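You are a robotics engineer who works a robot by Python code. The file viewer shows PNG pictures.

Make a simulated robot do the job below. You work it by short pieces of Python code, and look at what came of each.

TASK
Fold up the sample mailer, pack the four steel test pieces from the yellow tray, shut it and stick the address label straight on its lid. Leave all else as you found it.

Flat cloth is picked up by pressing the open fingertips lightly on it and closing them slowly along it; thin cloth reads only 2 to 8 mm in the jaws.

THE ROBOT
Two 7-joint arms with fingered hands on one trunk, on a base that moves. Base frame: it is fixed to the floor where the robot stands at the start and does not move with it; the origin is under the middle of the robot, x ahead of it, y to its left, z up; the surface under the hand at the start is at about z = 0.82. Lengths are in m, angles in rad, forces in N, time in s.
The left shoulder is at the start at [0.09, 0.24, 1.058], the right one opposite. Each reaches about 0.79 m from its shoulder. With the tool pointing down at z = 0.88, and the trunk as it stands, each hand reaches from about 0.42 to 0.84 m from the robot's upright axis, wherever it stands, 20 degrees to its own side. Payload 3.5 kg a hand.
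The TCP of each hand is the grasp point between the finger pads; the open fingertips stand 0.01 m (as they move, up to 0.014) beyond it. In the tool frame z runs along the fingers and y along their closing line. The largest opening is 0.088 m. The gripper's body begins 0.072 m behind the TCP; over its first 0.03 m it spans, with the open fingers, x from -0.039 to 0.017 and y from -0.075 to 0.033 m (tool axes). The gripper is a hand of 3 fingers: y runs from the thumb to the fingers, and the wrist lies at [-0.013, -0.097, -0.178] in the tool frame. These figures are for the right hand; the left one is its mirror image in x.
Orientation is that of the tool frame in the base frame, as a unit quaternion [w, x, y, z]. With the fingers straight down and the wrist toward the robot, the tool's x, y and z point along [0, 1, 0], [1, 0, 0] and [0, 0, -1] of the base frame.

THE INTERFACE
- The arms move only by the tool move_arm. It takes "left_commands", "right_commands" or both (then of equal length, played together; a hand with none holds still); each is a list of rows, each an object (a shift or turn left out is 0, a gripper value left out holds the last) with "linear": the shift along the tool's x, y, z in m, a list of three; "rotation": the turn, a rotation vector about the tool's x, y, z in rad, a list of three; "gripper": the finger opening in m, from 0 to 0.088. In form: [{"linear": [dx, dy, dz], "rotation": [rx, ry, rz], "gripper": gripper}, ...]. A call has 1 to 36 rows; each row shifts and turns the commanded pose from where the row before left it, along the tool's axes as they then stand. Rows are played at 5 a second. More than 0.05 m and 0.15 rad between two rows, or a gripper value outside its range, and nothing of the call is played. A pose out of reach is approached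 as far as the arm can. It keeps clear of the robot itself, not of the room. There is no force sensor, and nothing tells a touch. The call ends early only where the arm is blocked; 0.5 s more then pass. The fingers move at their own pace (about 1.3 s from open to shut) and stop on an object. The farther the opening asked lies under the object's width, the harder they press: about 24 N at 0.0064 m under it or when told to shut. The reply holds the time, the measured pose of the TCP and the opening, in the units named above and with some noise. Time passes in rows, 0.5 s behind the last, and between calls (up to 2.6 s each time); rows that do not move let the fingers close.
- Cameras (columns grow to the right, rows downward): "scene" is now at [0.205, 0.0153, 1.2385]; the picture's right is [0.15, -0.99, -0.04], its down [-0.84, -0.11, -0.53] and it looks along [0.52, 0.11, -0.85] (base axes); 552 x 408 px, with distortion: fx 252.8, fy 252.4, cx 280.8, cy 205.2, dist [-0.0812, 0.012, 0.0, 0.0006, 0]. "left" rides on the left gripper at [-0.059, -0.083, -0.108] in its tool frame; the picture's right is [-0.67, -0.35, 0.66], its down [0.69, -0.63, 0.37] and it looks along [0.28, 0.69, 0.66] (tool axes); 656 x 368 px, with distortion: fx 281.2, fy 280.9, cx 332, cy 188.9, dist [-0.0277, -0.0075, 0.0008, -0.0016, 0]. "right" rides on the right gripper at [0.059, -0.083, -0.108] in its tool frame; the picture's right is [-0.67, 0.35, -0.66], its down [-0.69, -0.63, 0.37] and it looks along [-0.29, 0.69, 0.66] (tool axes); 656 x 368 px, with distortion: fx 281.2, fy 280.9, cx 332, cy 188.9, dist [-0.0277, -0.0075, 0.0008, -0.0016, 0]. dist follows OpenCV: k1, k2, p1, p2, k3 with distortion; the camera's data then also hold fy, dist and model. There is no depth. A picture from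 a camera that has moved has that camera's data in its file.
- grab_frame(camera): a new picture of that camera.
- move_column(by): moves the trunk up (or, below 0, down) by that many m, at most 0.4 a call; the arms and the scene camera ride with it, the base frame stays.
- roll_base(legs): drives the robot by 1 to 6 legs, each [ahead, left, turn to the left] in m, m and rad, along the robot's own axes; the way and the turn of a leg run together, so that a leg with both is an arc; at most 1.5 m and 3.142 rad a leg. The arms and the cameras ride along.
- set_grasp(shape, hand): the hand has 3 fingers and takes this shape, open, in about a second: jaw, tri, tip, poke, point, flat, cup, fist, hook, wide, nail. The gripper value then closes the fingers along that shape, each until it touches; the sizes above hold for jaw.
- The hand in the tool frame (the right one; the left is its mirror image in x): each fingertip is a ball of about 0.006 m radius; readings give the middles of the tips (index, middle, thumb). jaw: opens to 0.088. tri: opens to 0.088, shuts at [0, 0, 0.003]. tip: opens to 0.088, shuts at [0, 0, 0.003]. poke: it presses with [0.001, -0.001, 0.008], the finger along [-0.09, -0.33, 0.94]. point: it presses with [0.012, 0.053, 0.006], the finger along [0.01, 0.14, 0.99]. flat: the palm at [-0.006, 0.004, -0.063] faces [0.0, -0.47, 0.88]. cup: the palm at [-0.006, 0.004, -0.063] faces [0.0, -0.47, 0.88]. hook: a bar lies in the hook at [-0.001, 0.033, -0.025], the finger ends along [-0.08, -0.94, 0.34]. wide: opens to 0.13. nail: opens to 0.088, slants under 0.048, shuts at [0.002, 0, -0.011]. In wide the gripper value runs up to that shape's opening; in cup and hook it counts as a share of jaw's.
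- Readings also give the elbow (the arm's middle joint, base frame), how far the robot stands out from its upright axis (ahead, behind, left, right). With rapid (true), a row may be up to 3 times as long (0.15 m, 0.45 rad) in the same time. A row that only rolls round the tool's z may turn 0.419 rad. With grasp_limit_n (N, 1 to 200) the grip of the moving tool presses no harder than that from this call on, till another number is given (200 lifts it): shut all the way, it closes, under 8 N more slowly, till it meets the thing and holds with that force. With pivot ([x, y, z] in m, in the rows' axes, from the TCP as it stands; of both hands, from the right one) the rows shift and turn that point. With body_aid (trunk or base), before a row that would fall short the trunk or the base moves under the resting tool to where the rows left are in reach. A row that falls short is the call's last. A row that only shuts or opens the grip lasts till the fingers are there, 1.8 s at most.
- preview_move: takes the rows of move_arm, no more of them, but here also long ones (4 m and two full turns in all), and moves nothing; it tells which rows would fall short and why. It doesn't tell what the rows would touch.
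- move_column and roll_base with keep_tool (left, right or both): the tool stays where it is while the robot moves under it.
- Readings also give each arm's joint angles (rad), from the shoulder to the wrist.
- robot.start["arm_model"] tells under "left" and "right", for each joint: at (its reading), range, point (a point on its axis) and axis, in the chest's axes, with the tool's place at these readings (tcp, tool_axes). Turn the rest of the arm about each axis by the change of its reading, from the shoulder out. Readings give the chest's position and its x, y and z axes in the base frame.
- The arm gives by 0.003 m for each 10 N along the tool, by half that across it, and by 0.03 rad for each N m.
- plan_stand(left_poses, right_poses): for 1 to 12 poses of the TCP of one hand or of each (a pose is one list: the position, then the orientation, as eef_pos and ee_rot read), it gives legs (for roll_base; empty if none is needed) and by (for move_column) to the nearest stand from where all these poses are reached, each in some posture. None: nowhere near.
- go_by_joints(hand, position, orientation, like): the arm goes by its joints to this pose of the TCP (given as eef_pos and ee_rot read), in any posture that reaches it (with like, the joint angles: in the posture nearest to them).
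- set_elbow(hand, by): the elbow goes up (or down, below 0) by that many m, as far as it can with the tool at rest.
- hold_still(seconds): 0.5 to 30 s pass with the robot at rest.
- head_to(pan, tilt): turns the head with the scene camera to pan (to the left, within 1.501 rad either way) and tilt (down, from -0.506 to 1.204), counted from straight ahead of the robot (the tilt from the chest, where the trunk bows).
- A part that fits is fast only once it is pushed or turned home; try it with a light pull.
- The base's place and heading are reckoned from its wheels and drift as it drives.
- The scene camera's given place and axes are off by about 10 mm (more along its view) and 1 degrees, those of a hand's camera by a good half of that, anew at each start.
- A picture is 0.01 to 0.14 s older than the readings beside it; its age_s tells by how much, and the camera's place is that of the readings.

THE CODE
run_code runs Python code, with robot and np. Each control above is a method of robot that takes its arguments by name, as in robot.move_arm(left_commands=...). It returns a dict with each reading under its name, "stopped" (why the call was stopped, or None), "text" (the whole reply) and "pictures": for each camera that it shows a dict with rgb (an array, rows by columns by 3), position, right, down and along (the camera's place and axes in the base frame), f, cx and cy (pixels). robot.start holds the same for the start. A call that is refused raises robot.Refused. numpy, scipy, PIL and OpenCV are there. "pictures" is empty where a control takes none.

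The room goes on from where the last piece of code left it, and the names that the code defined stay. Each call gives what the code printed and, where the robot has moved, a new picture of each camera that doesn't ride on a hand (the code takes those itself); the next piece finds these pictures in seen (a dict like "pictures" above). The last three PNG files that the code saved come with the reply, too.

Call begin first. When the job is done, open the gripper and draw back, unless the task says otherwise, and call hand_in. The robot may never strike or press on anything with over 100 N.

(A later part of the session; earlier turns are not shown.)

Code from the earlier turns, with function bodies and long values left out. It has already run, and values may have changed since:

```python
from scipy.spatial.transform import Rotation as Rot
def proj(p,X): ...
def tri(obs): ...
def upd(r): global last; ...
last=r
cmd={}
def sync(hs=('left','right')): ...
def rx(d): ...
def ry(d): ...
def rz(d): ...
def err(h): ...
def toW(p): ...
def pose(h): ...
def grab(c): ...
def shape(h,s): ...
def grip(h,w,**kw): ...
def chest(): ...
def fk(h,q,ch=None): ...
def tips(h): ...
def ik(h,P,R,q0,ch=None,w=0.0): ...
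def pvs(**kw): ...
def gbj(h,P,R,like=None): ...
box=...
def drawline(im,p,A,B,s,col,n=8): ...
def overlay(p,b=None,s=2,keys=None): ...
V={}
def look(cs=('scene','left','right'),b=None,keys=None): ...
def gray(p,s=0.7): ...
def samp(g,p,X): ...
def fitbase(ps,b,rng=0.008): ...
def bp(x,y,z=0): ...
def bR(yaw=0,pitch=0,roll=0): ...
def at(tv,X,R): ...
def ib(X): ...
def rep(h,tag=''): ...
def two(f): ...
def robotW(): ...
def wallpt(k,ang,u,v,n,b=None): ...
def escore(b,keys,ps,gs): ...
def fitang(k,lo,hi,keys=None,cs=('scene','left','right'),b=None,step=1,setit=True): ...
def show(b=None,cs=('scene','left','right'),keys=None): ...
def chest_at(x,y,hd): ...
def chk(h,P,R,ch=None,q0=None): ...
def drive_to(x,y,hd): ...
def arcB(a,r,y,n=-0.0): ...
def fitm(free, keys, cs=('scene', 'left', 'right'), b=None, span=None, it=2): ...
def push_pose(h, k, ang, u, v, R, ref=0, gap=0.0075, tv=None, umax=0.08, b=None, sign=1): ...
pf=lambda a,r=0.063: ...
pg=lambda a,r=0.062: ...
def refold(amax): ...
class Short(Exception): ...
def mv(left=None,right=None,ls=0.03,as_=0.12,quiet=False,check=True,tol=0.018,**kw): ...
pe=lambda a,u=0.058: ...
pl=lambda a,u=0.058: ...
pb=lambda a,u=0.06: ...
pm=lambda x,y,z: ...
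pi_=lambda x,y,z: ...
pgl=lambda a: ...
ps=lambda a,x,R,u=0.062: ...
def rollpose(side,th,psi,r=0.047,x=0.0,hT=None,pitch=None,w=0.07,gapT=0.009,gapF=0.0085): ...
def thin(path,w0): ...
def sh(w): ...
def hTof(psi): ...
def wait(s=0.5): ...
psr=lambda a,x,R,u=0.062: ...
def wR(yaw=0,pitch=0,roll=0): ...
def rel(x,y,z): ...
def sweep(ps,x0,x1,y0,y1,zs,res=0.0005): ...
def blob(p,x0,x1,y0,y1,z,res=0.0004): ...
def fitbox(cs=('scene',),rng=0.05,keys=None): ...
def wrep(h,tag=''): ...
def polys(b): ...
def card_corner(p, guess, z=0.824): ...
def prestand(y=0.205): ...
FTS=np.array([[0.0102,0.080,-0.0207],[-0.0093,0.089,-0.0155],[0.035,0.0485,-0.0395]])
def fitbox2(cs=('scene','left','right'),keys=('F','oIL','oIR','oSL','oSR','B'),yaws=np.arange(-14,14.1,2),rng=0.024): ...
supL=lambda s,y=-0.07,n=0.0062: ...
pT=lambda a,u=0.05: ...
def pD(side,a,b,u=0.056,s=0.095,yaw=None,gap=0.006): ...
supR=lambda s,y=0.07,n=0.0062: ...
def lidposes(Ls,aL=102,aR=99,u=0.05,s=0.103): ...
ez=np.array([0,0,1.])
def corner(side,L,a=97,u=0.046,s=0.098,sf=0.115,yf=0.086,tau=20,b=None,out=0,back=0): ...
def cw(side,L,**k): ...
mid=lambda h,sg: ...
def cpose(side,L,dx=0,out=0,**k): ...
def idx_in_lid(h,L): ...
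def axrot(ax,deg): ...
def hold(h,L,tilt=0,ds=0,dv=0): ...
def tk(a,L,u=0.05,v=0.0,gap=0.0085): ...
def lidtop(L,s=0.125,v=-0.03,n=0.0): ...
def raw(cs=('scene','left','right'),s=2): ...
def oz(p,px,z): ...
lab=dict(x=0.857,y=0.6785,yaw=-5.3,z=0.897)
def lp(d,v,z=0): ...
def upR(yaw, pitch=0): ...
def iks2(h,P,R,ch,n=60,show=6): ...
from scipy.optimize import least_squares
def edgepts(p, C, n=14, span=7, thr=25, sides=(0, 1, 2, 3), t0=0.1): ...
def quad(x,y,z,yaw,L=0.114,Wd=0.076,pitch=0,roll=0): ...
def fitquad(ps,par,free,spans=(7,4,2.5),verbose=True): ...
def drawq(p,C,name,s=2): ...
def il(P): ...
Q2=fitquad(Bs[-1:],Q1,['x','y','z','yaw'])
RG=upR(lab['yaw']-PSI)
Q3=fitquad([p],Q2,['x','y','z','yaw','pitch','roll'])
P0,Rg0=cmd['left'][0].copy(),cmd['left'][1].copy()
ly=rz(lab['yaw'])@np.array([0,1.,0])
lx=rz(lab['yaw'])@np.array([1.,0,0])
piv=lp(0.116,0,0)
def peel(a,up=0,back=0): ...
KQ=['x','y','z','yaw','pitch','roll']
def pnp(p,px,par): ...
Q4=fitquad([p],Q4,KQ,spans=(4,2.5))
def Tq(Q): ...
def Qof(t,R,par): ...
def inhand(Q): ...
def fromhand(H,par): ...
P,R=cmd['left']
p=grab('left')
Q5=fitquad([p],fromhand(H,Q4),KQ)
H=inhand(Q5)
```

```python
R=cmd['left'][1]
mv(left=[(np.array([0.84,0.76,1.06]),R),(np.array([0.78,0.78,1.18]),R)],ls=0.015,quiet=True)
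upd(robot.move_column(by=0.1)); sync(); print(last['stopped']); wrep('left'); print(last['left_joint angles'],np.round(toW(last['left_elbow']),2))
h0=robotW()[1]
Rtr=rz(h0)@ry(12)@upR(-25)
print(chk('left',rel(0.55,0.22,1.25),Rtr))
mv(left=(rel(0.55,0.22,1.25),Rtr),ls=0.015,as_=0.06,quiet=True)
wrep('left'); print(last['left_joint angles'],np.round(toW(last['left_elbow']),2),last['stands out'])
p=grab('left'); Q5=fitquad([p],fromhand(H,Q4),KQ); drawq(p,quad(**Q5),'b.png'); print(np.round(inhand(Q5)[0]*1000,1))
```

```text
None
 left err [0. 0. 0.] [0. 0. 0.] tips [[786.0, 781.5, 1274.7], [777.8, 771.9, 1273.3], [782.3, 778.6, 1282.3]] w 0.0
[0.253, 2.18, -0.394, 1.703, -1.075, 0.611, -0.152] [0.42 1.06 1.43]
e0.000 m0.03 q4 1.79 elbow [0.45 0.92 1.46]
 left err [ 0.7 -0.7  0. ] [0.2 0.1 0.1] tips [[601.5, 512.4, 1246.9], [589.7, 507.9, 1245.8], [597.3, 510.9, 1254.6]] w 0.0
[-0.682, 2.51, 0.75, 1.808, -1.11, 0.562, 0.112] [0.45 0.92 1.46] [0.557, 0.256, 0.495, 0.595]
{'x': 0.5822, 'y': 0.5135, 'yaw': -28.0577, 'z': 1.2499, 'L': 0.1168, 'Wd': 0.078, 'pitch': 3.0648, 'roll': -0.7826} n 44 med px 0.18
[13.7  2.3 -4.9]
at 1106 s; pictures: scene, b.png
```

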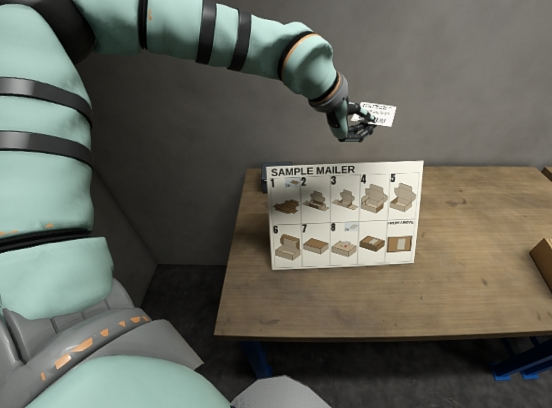

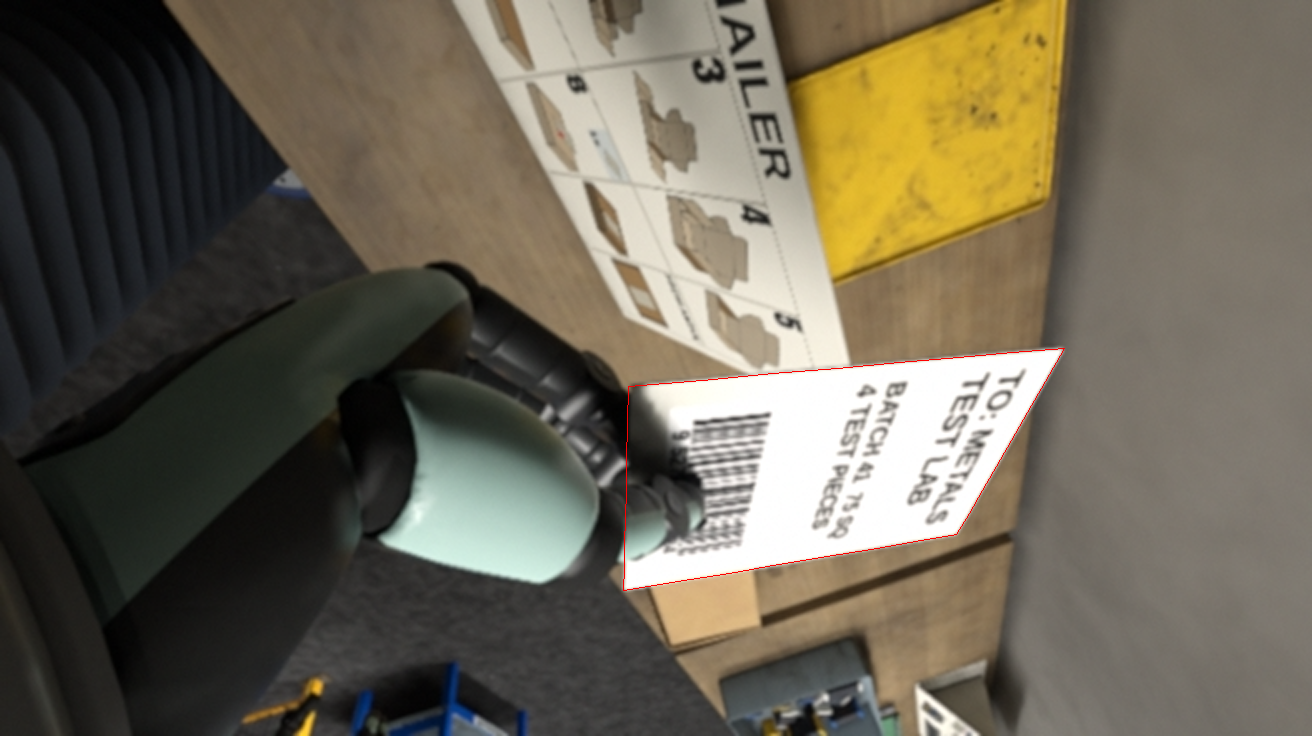

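```python
upd(robot.set_elbow(hand='left',by=-0.12)); sync(); print(last['left_joint angles'],np.round(toW(last['left_elbow']),2))
drive_to(-0.12,0.42,-15); print(last['stopped'])
drive_to(-0.17,-0.03,-15); print(last['stopped'])
upd(robot.head_to(pan=0,tilt=0.8)); raw(('scene','right'))
p=grab('left'); Q5=fitquad([p],fromhand(H,Q4),KQ); drawq(p,quad(**Q5),'b.png'); print(np.round(inhand(Q5)[0]*1000,1)); wrep('left'); wrep('right'); print(chest()[0])
```

```text
[-1.129, 2.384, 1.332, 1.792, -1.562, 0.843, 0.22] [0.49 0.95 1.41]
(array([-0.1198,  0.4108,  0.    ]), np.float64(-15.641747807071475))
None
(array([-0.1693, -0.0349,  0.    ]), np.float64(-14.896902673401405))
None
{'x': 0.4009, 'y': 0.038, 'yaw': -0.5206, 'z': 1.256, 'L': 0.1168, 'Wd': 0.078, 'pitch': 3.575, 'roll': 3.3339} n 32 med px 0.15
[ 10.1  -4.2 -10.4]
 left err [ 0.7  2.6 -0.6] [-0.1 -0.1  0.1] tips [[418.8, 40.6, 1246.0], [410.7, 30.9, 1244.9], [415.9, 37.2, 1253.7]] w 0.0
 right err [ 1.2  2.5 -0.5] [-0.2  0.1 -0.2] tips [[224.5, -353.4, 1130.9], [227.1, -366.7, 1131.2], [171.0, -367.0, 1104.4]] w 0.0499
[-0.185  -0.032   1.2632]
at 1115 s; pictures: scene, scene.png, right.png, b.png
```

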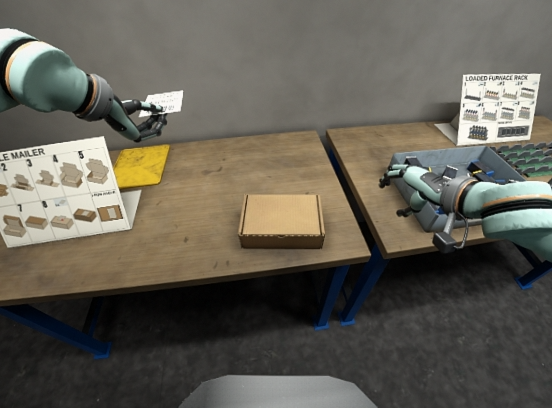

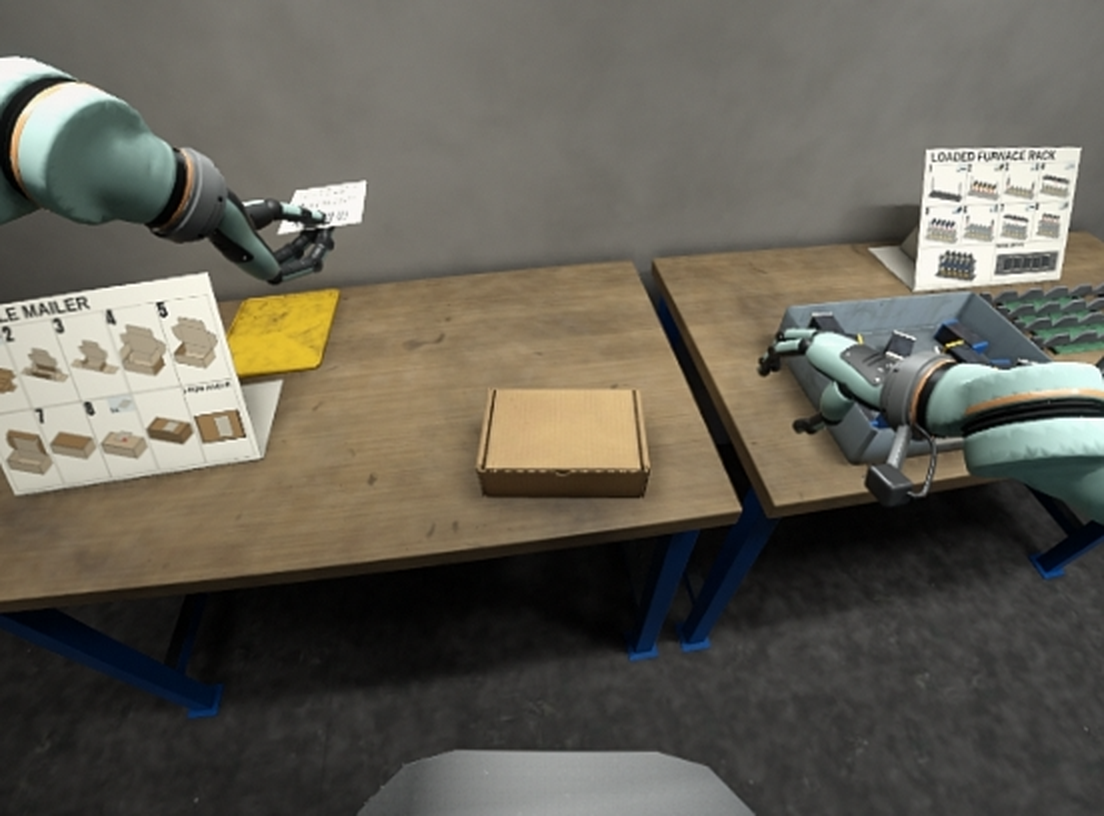

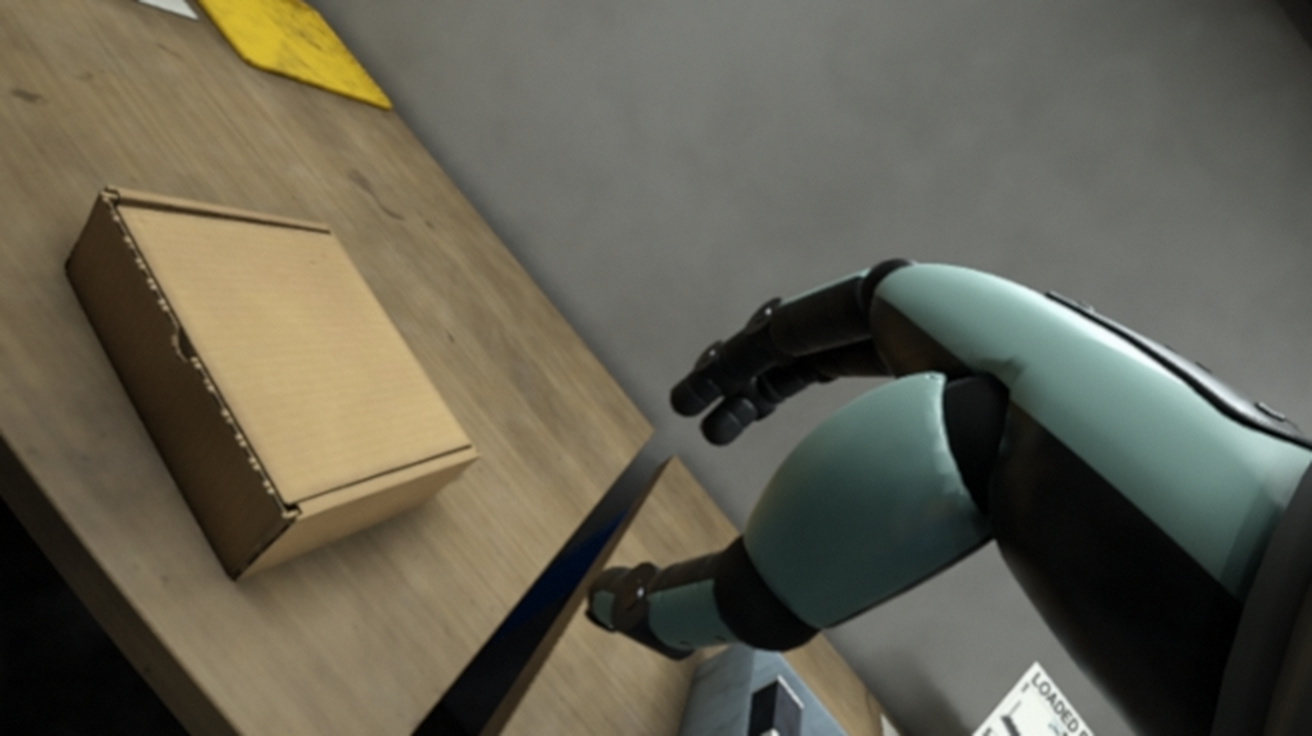

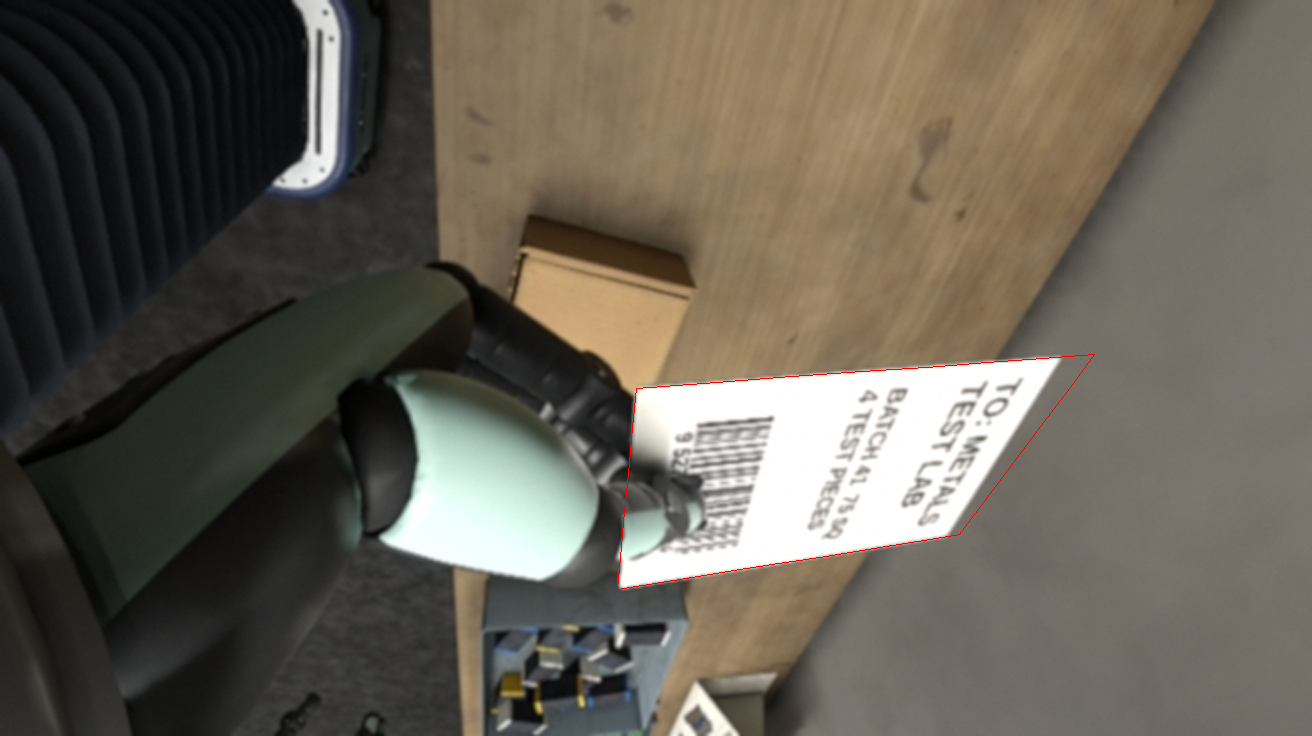

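```python
Q5=pnp(p,[(635,388),(1060,357),(952,535),(620,587)],Q5); Q5=fitquad([p],Q5,KQ,spans=(3,2.5)); H=inhand(Q5); print(np.round(H[0]*1000,1),np.round(H[1],3))
C0=[V['scene'],V['right']]
h0=robotW()[1]
mv(right=(rel(0.52,-0.24,1.12),wR(h0+50,10)),quiet=True)
upd(robot.move_column(by=-0.1)); sync(); print(last['stopped'],chest()[0]); wait(0.5)
raw(('scene','right')); C1=[V['scene'],V['right']]
for n,a,b in (('FL',(484,467),(118,207)),('BL',(495,390),(331,232)),('BR',(633,390),(471,446)),('FR',(641,469),(287,503))):
    X,r=tri([(C0[0],np.array(a)/2-0.25),(C0[1],np.array(b)/2-0.25)]); print(n,np.round(X,4),r)
print(last['left_joint angles'])
```

```text
pnp res [-0.4 -0.1  0.5 -0.3 -1.1  0.5  1.   0.1]
{'x': 0.402, 'y': 0.0315, 'yaw': -0.6366, 'z': 1.25, 'L': 0.1168, 'Wd': 0.078, 'pitch': 3.7623, 'roll': 0.4066} n 46 med px 0.14
[13.9  1.1 -4.3] [[-0.626 -0.778  0.051]
 [-0.135  0.044 -0.99 ]
 [ 0.768 -0.627 -0.133]]
None [-0.1601 -0.0376  1.1617]
FL [ 0.363  -0.0681  0.8909] [0.0002, 0.0002]
BL [ 0.5035 -0.1091  0.8989] [0.0011, 0.0011]
BR [ 0.4486 -0.3221  0.8948] [0.001, 0.001]
FR [ 0.3006 -0.2794  0.8937] [0.0005, 0.0005]
[-0.419, 2.454, 0.604, 1.936, -1.14, 0.546, 0.182]
at 1119 s; pictures: scene, scene.png, right.png
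```

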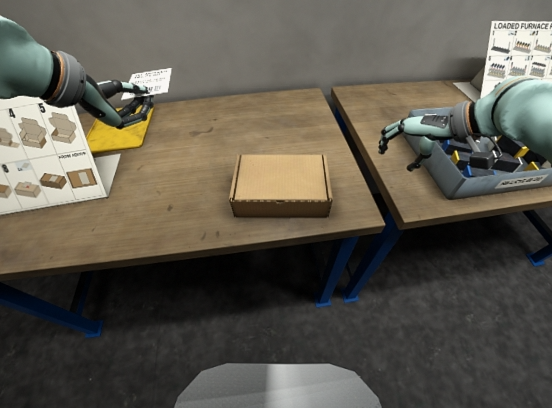

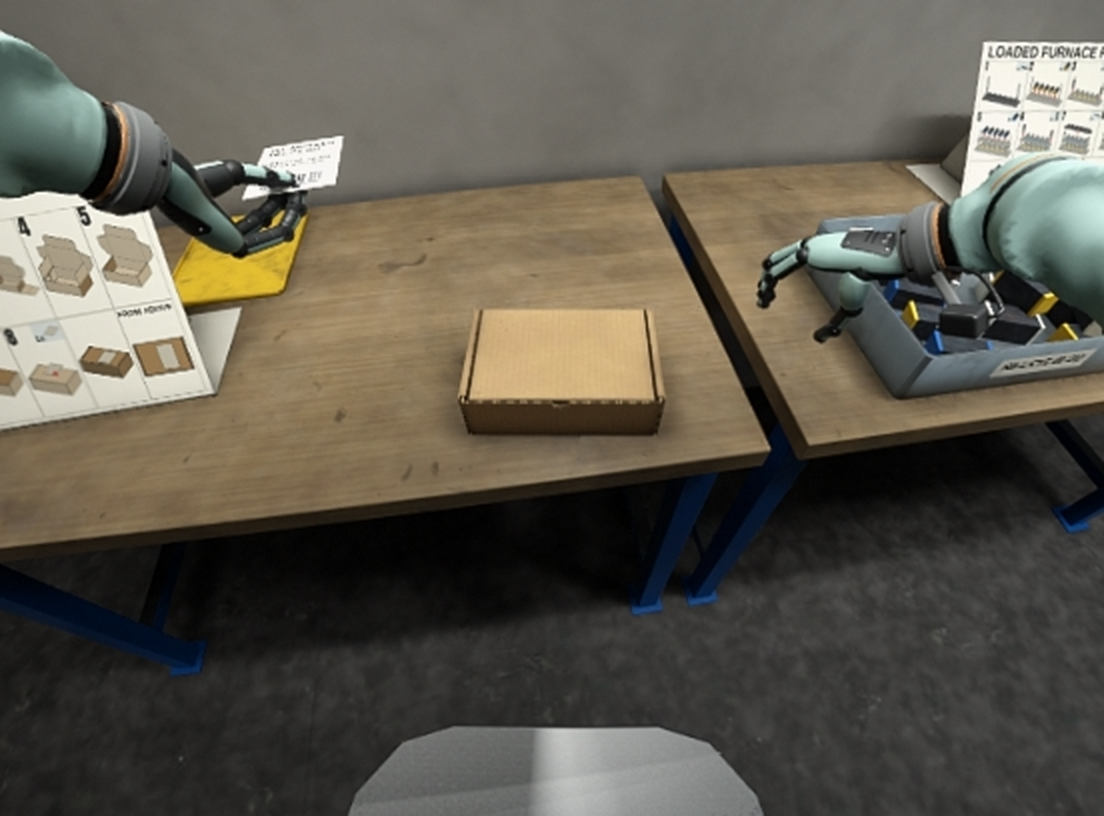

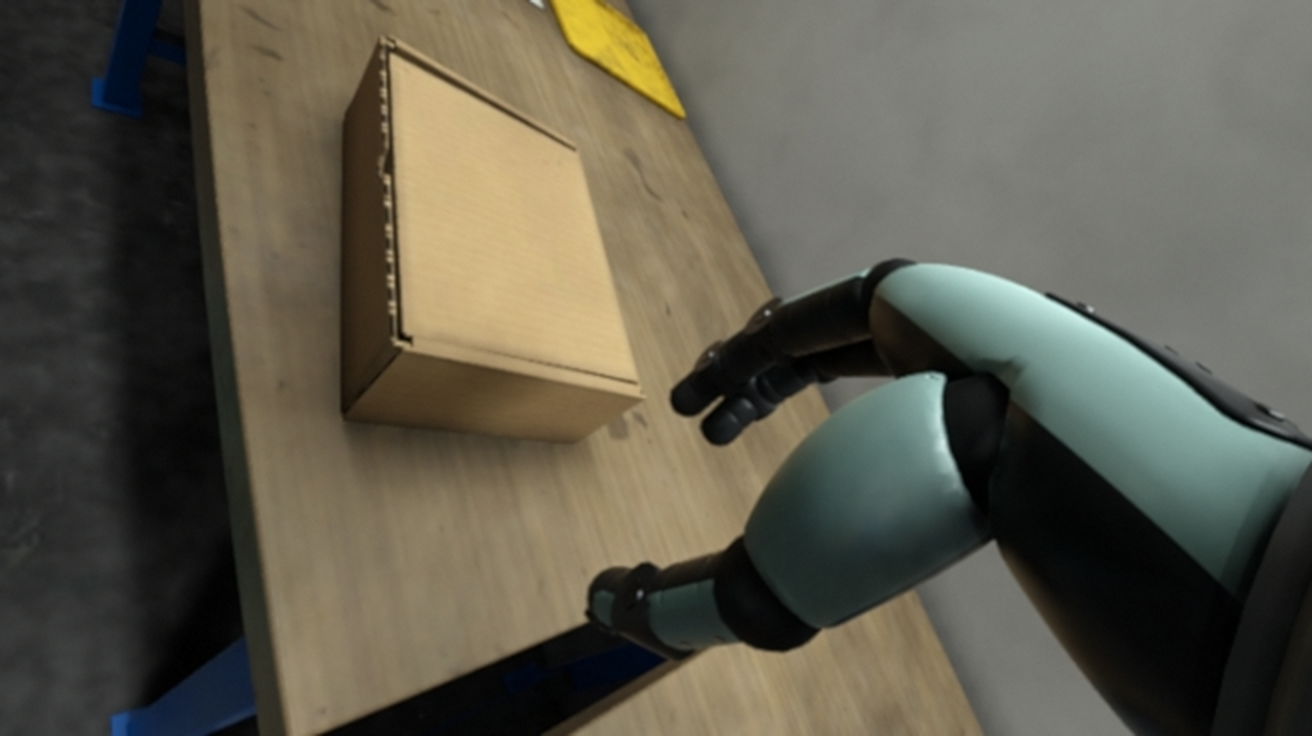

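```python
box.update(x=0.399,y=-0.1935,yaw=-15.6)
ex=rz(box['yaw'])@np.array([1.,0,0]); ey=rz(box['yaw'])@np.array([0,1.,0])
LL=0.116
def handfor(far,beta,yaw,roll=0):
    Rq=rz(yaw)@ry(beta)@rx(roll); t=far-Rq@[LL,0,0]; R=Rq@H[1].T; return (t-R@H[0],R)
T1=handfor(bp(0.062,0,0.074+0.045),18,box['yaw']); T0=handfor(bp(0.062,0.05,0.074+0.13),12,box['yaw']); T2=handfor(bp(0.062,0,0.074),18,box['yaw'])
q=last['left_joint angles']
for T in (T0,T1,T2):
    q,e,pts=ik('left',*T,q); print(np.round(q,2),round(e,4),'elbow',np.round(ib(pts[3]),2),'wrist',np.round(ib(pts[5]),2),'tcp',np.round(ib(T[0]),3))
print(pvs(left=[T0,T1,T2]))
mv(left=[T0,T1],ls=0.015,as_=0.06,quiet=True); wait(0.5)
print(last['left_joint angles'],np.round(ib(toW(last['left_elbow'])),2)); rep('left')
raw()
Q6=fitquad([V['left']],fromhand(H,Q5),KQ,spans=(4,3,2.5))
```

```text
[-1.12  2.54  1.29  1.94 -1.48  0.61  0.29] 0.0645 elbow [-0.36  0.42  0.47] wrist [-0.18  0.21  0.38] tcp [-0.04   0.058  0.225]
[-1.12  2.54  1.19  2.02 -1.43  0.49  0.34] 0.1322 elbow [-0.36  0.42  0.46] wrist [-0.2   0.21  0.35] tcp [-0.037  0.008  0.151]
[-1.12  2.54  1.1   2.05 -1.46  0.41  0.38] 0.1521 elbow [-0.36  0.43  0.46] wrist [-0.21  0.22  0.32] tcp [-0.037  0.008  0.106]
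left hand would fall short: row 1, 2, 3 (row 1: joint 1, 2 at its end (1 is at the shoulder); short by 0.075 m and 0.105 rad; another posture of the arm reaches the last pose; with body_aid the robot looks for a place from which the rows are in reach)
Traceback (most recent call last):
  File "code198", line 11, in <module>
    mv(left=[T0,T1],ls=0.015,as_=0.06,quiet=True); wait(0.5)
    ~~^^^^^^^^^^^^^^^^^^^^^^^^^^^^^^^^^^^^^^^^^^^
  File "code54", line 13, in mv
    if 'fall short' in t: raise Short('PREVIEW (%d rows): '%len(idx)+'\n'.join(l for l in t.split('\n') if 'fingertips at the last' not in l)[:500])
                          ^^^^^^^^^^^^^^^^^^^^^^^^^^^^^^^^^^^^^^^^^^^^^^^^^^^^^^^^^^^^^^^^^^^^^^^^^^^^^^^^^^^^^^^^^^^^^^^^^^^^^^^^^^^^^^^^^^^^^^^^^^
Short: PREVIEW (20 rows): left hand would fall short: row 9, 10, 11, 12, 13, 14, 15, 16, 17, 18, 19, 20 (row 9: joint 1, 2 at its end (1 is at the shoulder); short by 0.004 m and 0.0 rad; another posture of the arm reaches the last pose; with body_aid the robot looks for a place from which the rows are in reach)
at 1119 s; pictures: scene
```

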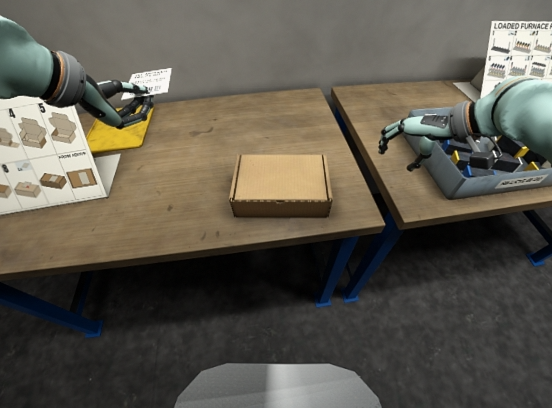

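```python
ch=chest()
for T in (cmd['left'][:2],T0,T2):
    print('pose'); o=iks2('left',T[0],T[1],ch,n=60,show=7)
```

```text
pose
  m 0.46 [ 1.22  1.41 -0.67  2.05 -2.06  1.38  0.2 ] elbow [0.17 0.38 1.2 ]
  m 0.45 [ 1.5   1.53 -1.05  2.06 -1.9   1.16  0.29] elbow [0.16 0.39 1.24]
  m 0.44 [ 1.9   1.57 -1.54  2.07 -1.78  0.97  0.35] elbow [0.14 0.38 1.29]
  m 0.37 [ 0.97  1.05 -0.2   2.03 -2.5   1.91 -0.11] elbow [0.2  0.34 1.1 ]
  m 0.26 [ 2.51  1.47 -2.31  2.06 -1.53  0.65  0.38] elbow [0.12 0.36 1.35]
  m 0.19 [ 0.95  0.92 -0.1   2.03 -2.67  2.1  -0.25] elbow [0.21 0.32 1.07]
  m 0.18 [ 0.94  0.92 -0.09  2.03 -2.68  2.11 -0.26] elbow [0.21 0.32 1.07]
pose
  m 0.64 [ 0.96  0.43 -0.29  1.88  1.67 -2.15 -2.06] elbow [0.21 0.18 1.  ]
  m 0.61 [ 1.42  0.99 -1.08  1.9  -2.09  1.22  0.3 ] elbow [0.24 0.27 1.17]
  m 0.61 [ 1.49  1.02 -1.18  1.9  -2.03  1.13  0.34] elbow [0.24 0.28 1.19]
  m 0.61 [ 1.55  1.04 -1.25  1.9  -1.99  1.07  0.37] elbow [0.24 0.28 1.2 ]
  m 0.61 [ 1.83  1.07 -1.63  1.91 -1.78  0.79  0.47] elbow [0.23 0.26 1.26]
  m 0.49 [ 2.17  0.99 -2.07  1.9  -1.45  0.45  0.5 ] elbow [0.21 0.23 1.33]
  m 0.37 [ 1.11  0.74 -0.61  1.89 -2.49  1.7  -0.  ] elbow [0.23 0.24 1.07]
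pose
  m 0.80 [ 1.69  0.8  -1.73  1.72 -1.87  0.65  0.62] elbow [0.26 0.2  1.21]
  m 0.76 [ 1.75  0.79 -1.8   1.72 -1.82  0.59  0.66] elbow [0.26 0.19 1.22]
  m 0.73 [ 1.38  0.78 -1.31  1.72 -2.13  1.01  0.42] elbow [0.25 0.22 1.13]
  m 0.72 [ 1.36  0.78 -1.29  1.72 -2.14  1.03  0.41] elbow [0.25 0.22 1.12]
  m 0.67 [ 1.31  0.76 -1.21  1.72 -2.19  1.09  0.37] elbow [0.25 0.22 1.11]
  m 0.51 [ 0.77  0.1  -0.26  1.69  1.29 -2.06 -2.33] elbow [0.14 0.12 0.93]
  m 0.43 [ 1.1   0.64 -0.91  1.71 -2.43  1.38  0.16] elbow [0.23 0.22 1.05]
at 1119 s; pictures: none, as the robot has not moved
```

```python
P,R=cmd['left'][:2]
gbj('left',P,R,like=[1.5,1.53,-1.05,2.06,-1.9,1.16,0.29])
print(last['left_gripper_width'],cmd['left'][2:] )
raw(('scene','left'))
Q6=fitquad([V['left']],fromhand(H,Q5),KQ,spans=(4,3,2.5)); print(np.round(inhand(Q6)[0]*1000,1),np.round(inhand(Q6)[1],3))
print(pvs(left=[T0,T1,T2]))
```

```text
Traceback (most recent call last):
  File "code200", line 2, in <module>
    gbj('left',P,R,like=[1.5,1.53,-1.05,2.06,-1.9,1.16,0.29])
    ~~~^^^^^^^^^^^^^^^^^^^^^^^^^^^^^^^^^^^^^^^^^^^^^^^^^^^^^^
  File "code20", line 4, in gbj
    r=upd(robot.go_by_joints(hand=h,position=toB(P).tolist(),orientation=R2q(W_R@R),**kw)); sync([h])
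          ~~~~~~~~~~~~~~~~~~^^^^^^^^^^^^^^^^^^^^^^^^^^^^^^^^^^^^^^^^^^^^^^^^^^^^^^^^^^^^^
Refused: it found no way there; nothing moved
at 1119 s; pictures: scene
```

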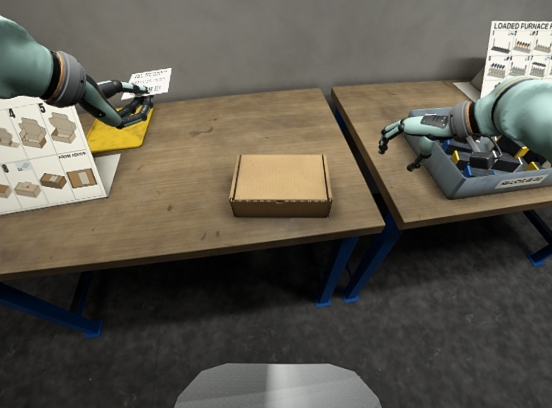

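```python
qa=np.array(last['left_joint angles']); 
Tm=handfor(bp(0.062,0.15,0.074+0.22),8,box['yaw'])
qb,e,pts=ik('left',*Tm,[1.3,1.3,-0.9,1.9,-2.0,1.2,0.3]); print(np.round(qb,2),e,np.round(pts[3],2))
for t in np.linspace(0,1,9):
    q=qa+t*(qb-qa); P,R,pts,ax=fk('left',q,ch); Rq=R@H[1]
    print(round(t,2),np.round(q,2),'tcp',np.round(P,2),'label ypr',np.round(Rot.from_matrix(Rq).as_euler('ZYX',degrees=True)),'elbow',np.round(pts[3],2),'wrist',np.round(pts[5],2))
```

```text
[ 1.4   1.29 -0.9   1.93 -1.85  1.28  0.01] 0.00012497103133564063 [0.2  0.35 1.21]
0.0 [-0.42  2.45  0.6   1.94 -1.14  0.55  0.18] tcp [0.41 0.04 1.15] label ypr [-1.  4.  0.] elbow [0.1  0.33 1.37] wrist [0.29 0.14 1.28]
0.12 [-0.19  2.31  0.42  1.94 -1.23  0.64  0.16] tcp [0.43 0.11 1.19] label ypr [ 6.  0. -1.] elbow [0.07 0.37 1.36] wrist [0.29 0.19 1.31]
0.25 [ 0.03  2.16  0.23  1.93 -1.32  0.73  0.14] tcp [0.43 0.16 1.2 ] label ypr [10. -1. -4.] elbow [0.05 0.41 1.33] wrist [0.28 0.24 1.31]
0.38 [ 0.26  2.02  0.04  1.93 -1.41  0.82  0.12] tcp [0.43 0.19 1.2 ] label ypr [12.  1. -7.] elbow [0.05 0.43 1.29] wrist [0.28 0.27 1.31]
0.5 [ 0.49  1.87 -0.15  1.93 -1.49  0.92  0.09] tcp [0.44 0.19 1.18] label ypr [11.  3. -9.] elbow [0.06 0.44 1.25] wrist [0.29 0.28 1.29]
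0.62 [ 0.72  1.73 -0.34  1.93 -1.58  1.01  0.07] tcp [0.44 0.16 1.16] label ypr [  7.   6. -11.] elbow [0.09 0.44 1.22] wrist [0.31 0.26 1.27]
0.75 [ 0.94  1.58 -0.52  1.93 -1.67  1.1   0.05] tcp [0.44 0.11 1.14] label ypr [  0.   8. -10.] elbow [0.12 0.42 1.2 ] wrist [0.32 0.22 1.26]
0.88 [ 1.17  1.44 -0.71  1.93 -1.76  1.19  0.03] tcp [0.43 0.04 1.13] label ypr [-8.  8. -7.] elbow [0.17 0.39 1.19] wrist [0.33 0.16 1.26]
1.0 [ 1.4   1.29 -0.9   1.93 -1.85  1.28  0.01] tcp [ 0.4  -0.03  1.13] label ypr [-16.   8.   0.] elbow [0.2  0.35 1.21] wrist [0.32 0.09 1.27]
at 1119 s; pictures: none, as the robot has not moved
```

```python
for t in (0.35,0.7,1.0):
    q=qa+t*(qb-qa); P,R,pts,ax=fk('left',q,ch); gbj('left',P,R,like=q)
print(last['left_gripper_width'],cmd['left'][2:] )
raw(('scene','left'))
Q6=fitquad([V['left']],fromhand(H,Q5),KQ,spans=(4,3,2.5)); print(np.round(inhand(Q6)[0]*1000,1),np.round(inhand(Q6)[1],3))
print(pvs(left=[T0,T1,T2]))
```

```text
left [0.4335 0.188  1.1996] [0.262, 2.035, 0.056, 1.944, -1.415, 0.827, 0.133] elbow [0.0429 0.4317 1.2979]
left [0.4404 0.1307 1.1469] [0.859, 1.651, -0.433, 1.939, -1.63, 1.075, 0.063] elbow [0.1077 0.4341 1.2071]
left [ 0.4019 -0.0308  1.1332] [1.381, 1.279, -0.862, 1.939, -1.881, 1.321, 0.016] elbow [0.202  0.3505 1.2025]
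0.0 ()
{'x': 0.3884, 'y': -0.0352, 'yaw': -14.499, 'z': 1.1349, 'L': 0.1168, 'Wd': 0.078, 'pitch': 8.2125, 'roll': 1.6897} n 43 med px 0.16
[13.5  1.3 -4.4] [[-0.636 -0.769  0.068]
 [-0.132  0.022 -0.991]
 [ 0.761 -0.639 -0.115]]
every row is in reach
at 1125 s; pictures: scene, scene.png, left.png
```

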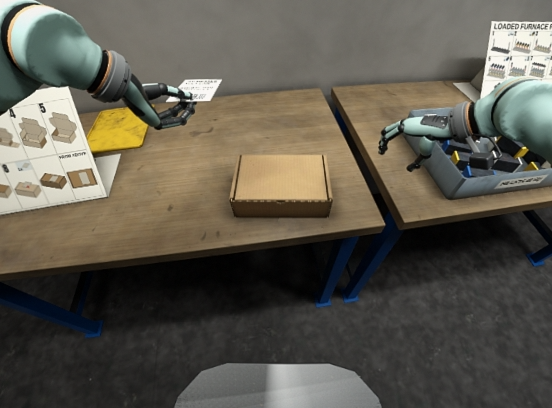

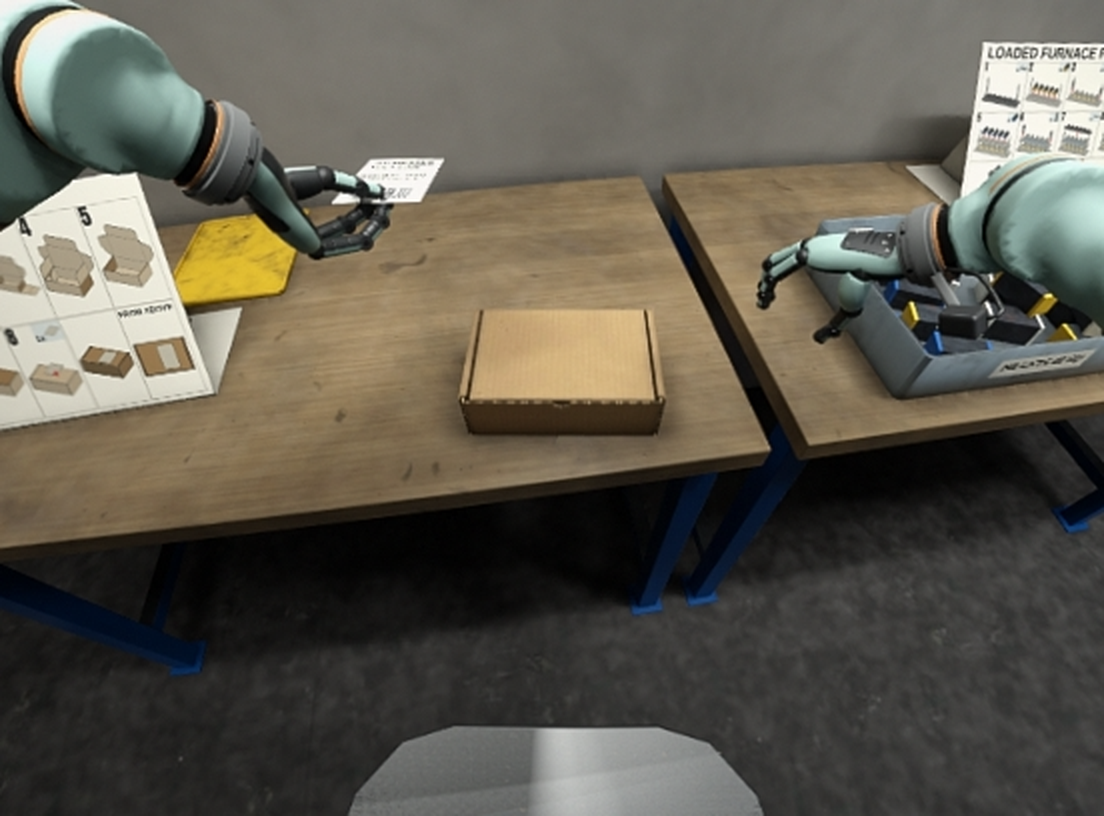

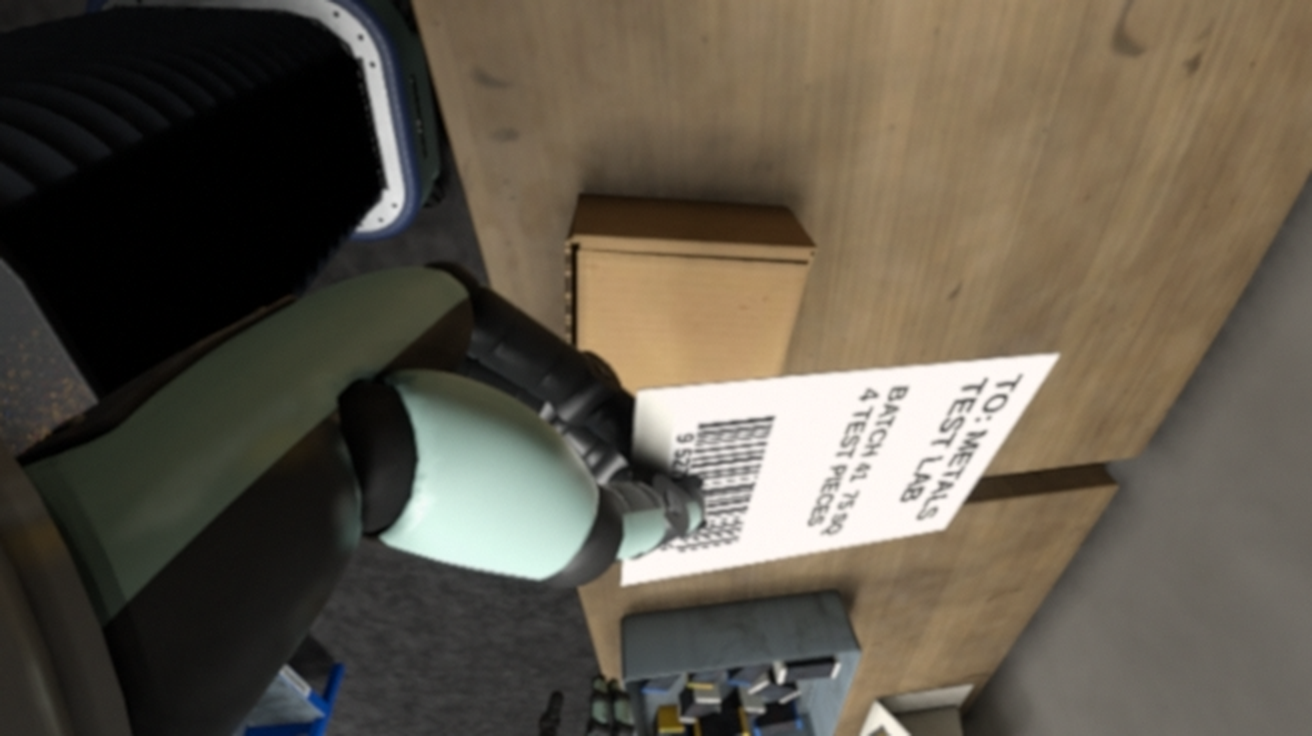

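```python
H=inhand(Q6); BETA=19
shape('right','flat')
Rpin=bR(55,-10,22)
print(np.round((FTS-FTS[1])@(rz(-box['yaw'])@Rpin).T*1000))
pin=lambda x,y,z:at(FTS[1],bp(x,y,z),Rpin)
T0=handfor(bp(0.062,0.05,0.074+0.12),13,box['yaw']); T1=handfor(bp(0.062,0,0.074+0.03),BETA,box['yaw'])
mv(left=[T0,T1],right=[pin(0.04,-0.14,0.19),pin(0.045,-0.085,0.14)],ls=0.015,as_=0.07,quiet=True); wait(0.5)
print(last['left_joint angles'],np.round(ib(toW(last['left_elbow'])),2)); rep('left'); rep('right')
raw()
Q6=fitquad([V['left']],fromhand(H,Q5),KQ,spans=(4,3,2.5)); Q7=fitquad([V['left'],V['right']],Q6,KQ,spans=(5,3,2.5))
print(np.round(ib(quad(**Q6))*1000,1).tolist()); print(np.round(ib(quad(**Q7))*1000,1).tolist())
```

```text
[[-17.   4.  14.]
 [  0.   0.   0.]
 [-45.  -9.  45.]]
[1.319, 0.777, -1.122, 1.756, -2.171, 1.182, 0.337] [-0.26  0.36  0.29]
 left err [-1.9 -2.3 -1.2] [-0.   0.1 -0.2] tips(box mm) [[-34.1, 7.3, 130.8], [-43.5, -3.9, 133.3], [-35.2, 2.4, 140.9]] w 0.0
 right err [ 0.  -0.2 -2. ] [0.3 0.1 0.2] tips(box mm) [[28.4, -80.5, 150.4], [42.1, -86.1, 136.8], [0.6, -95.6, 183.6]] w 0.0001
{'x': 0.3326, 'y': -0.1647, 'yaw': -13.6474, 'z': 0.9831, 'L': 0.1168, 'Wd': 0.078, 'pitch': 16.3078, 'roll': 6.4076} n 31 med px 0.18
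{'x': 0.3305, 'y': -0.1643, 'yaw': -12.6386, 'z': 0.9836, 'L': 0.1168, 'Wd': 0.078, 'pitch': 15.4089, 'roll': 6.9805} n 40 med px 0.27
[[-71.8, 48.6, 162.8], [40.3, 52.5, 130.0], [40.5, -25.1, 121.6], [-71.6, -28.9, 154.4]]
[[-74.5, 48.4, 163.7], [38.0, 54.3, 132.6], [39.5, -23.2, 123.5], [-73.0, -29.0, 154.5]]
at 1130 s; pictures: scene, scene.png, left.png, right.png
```

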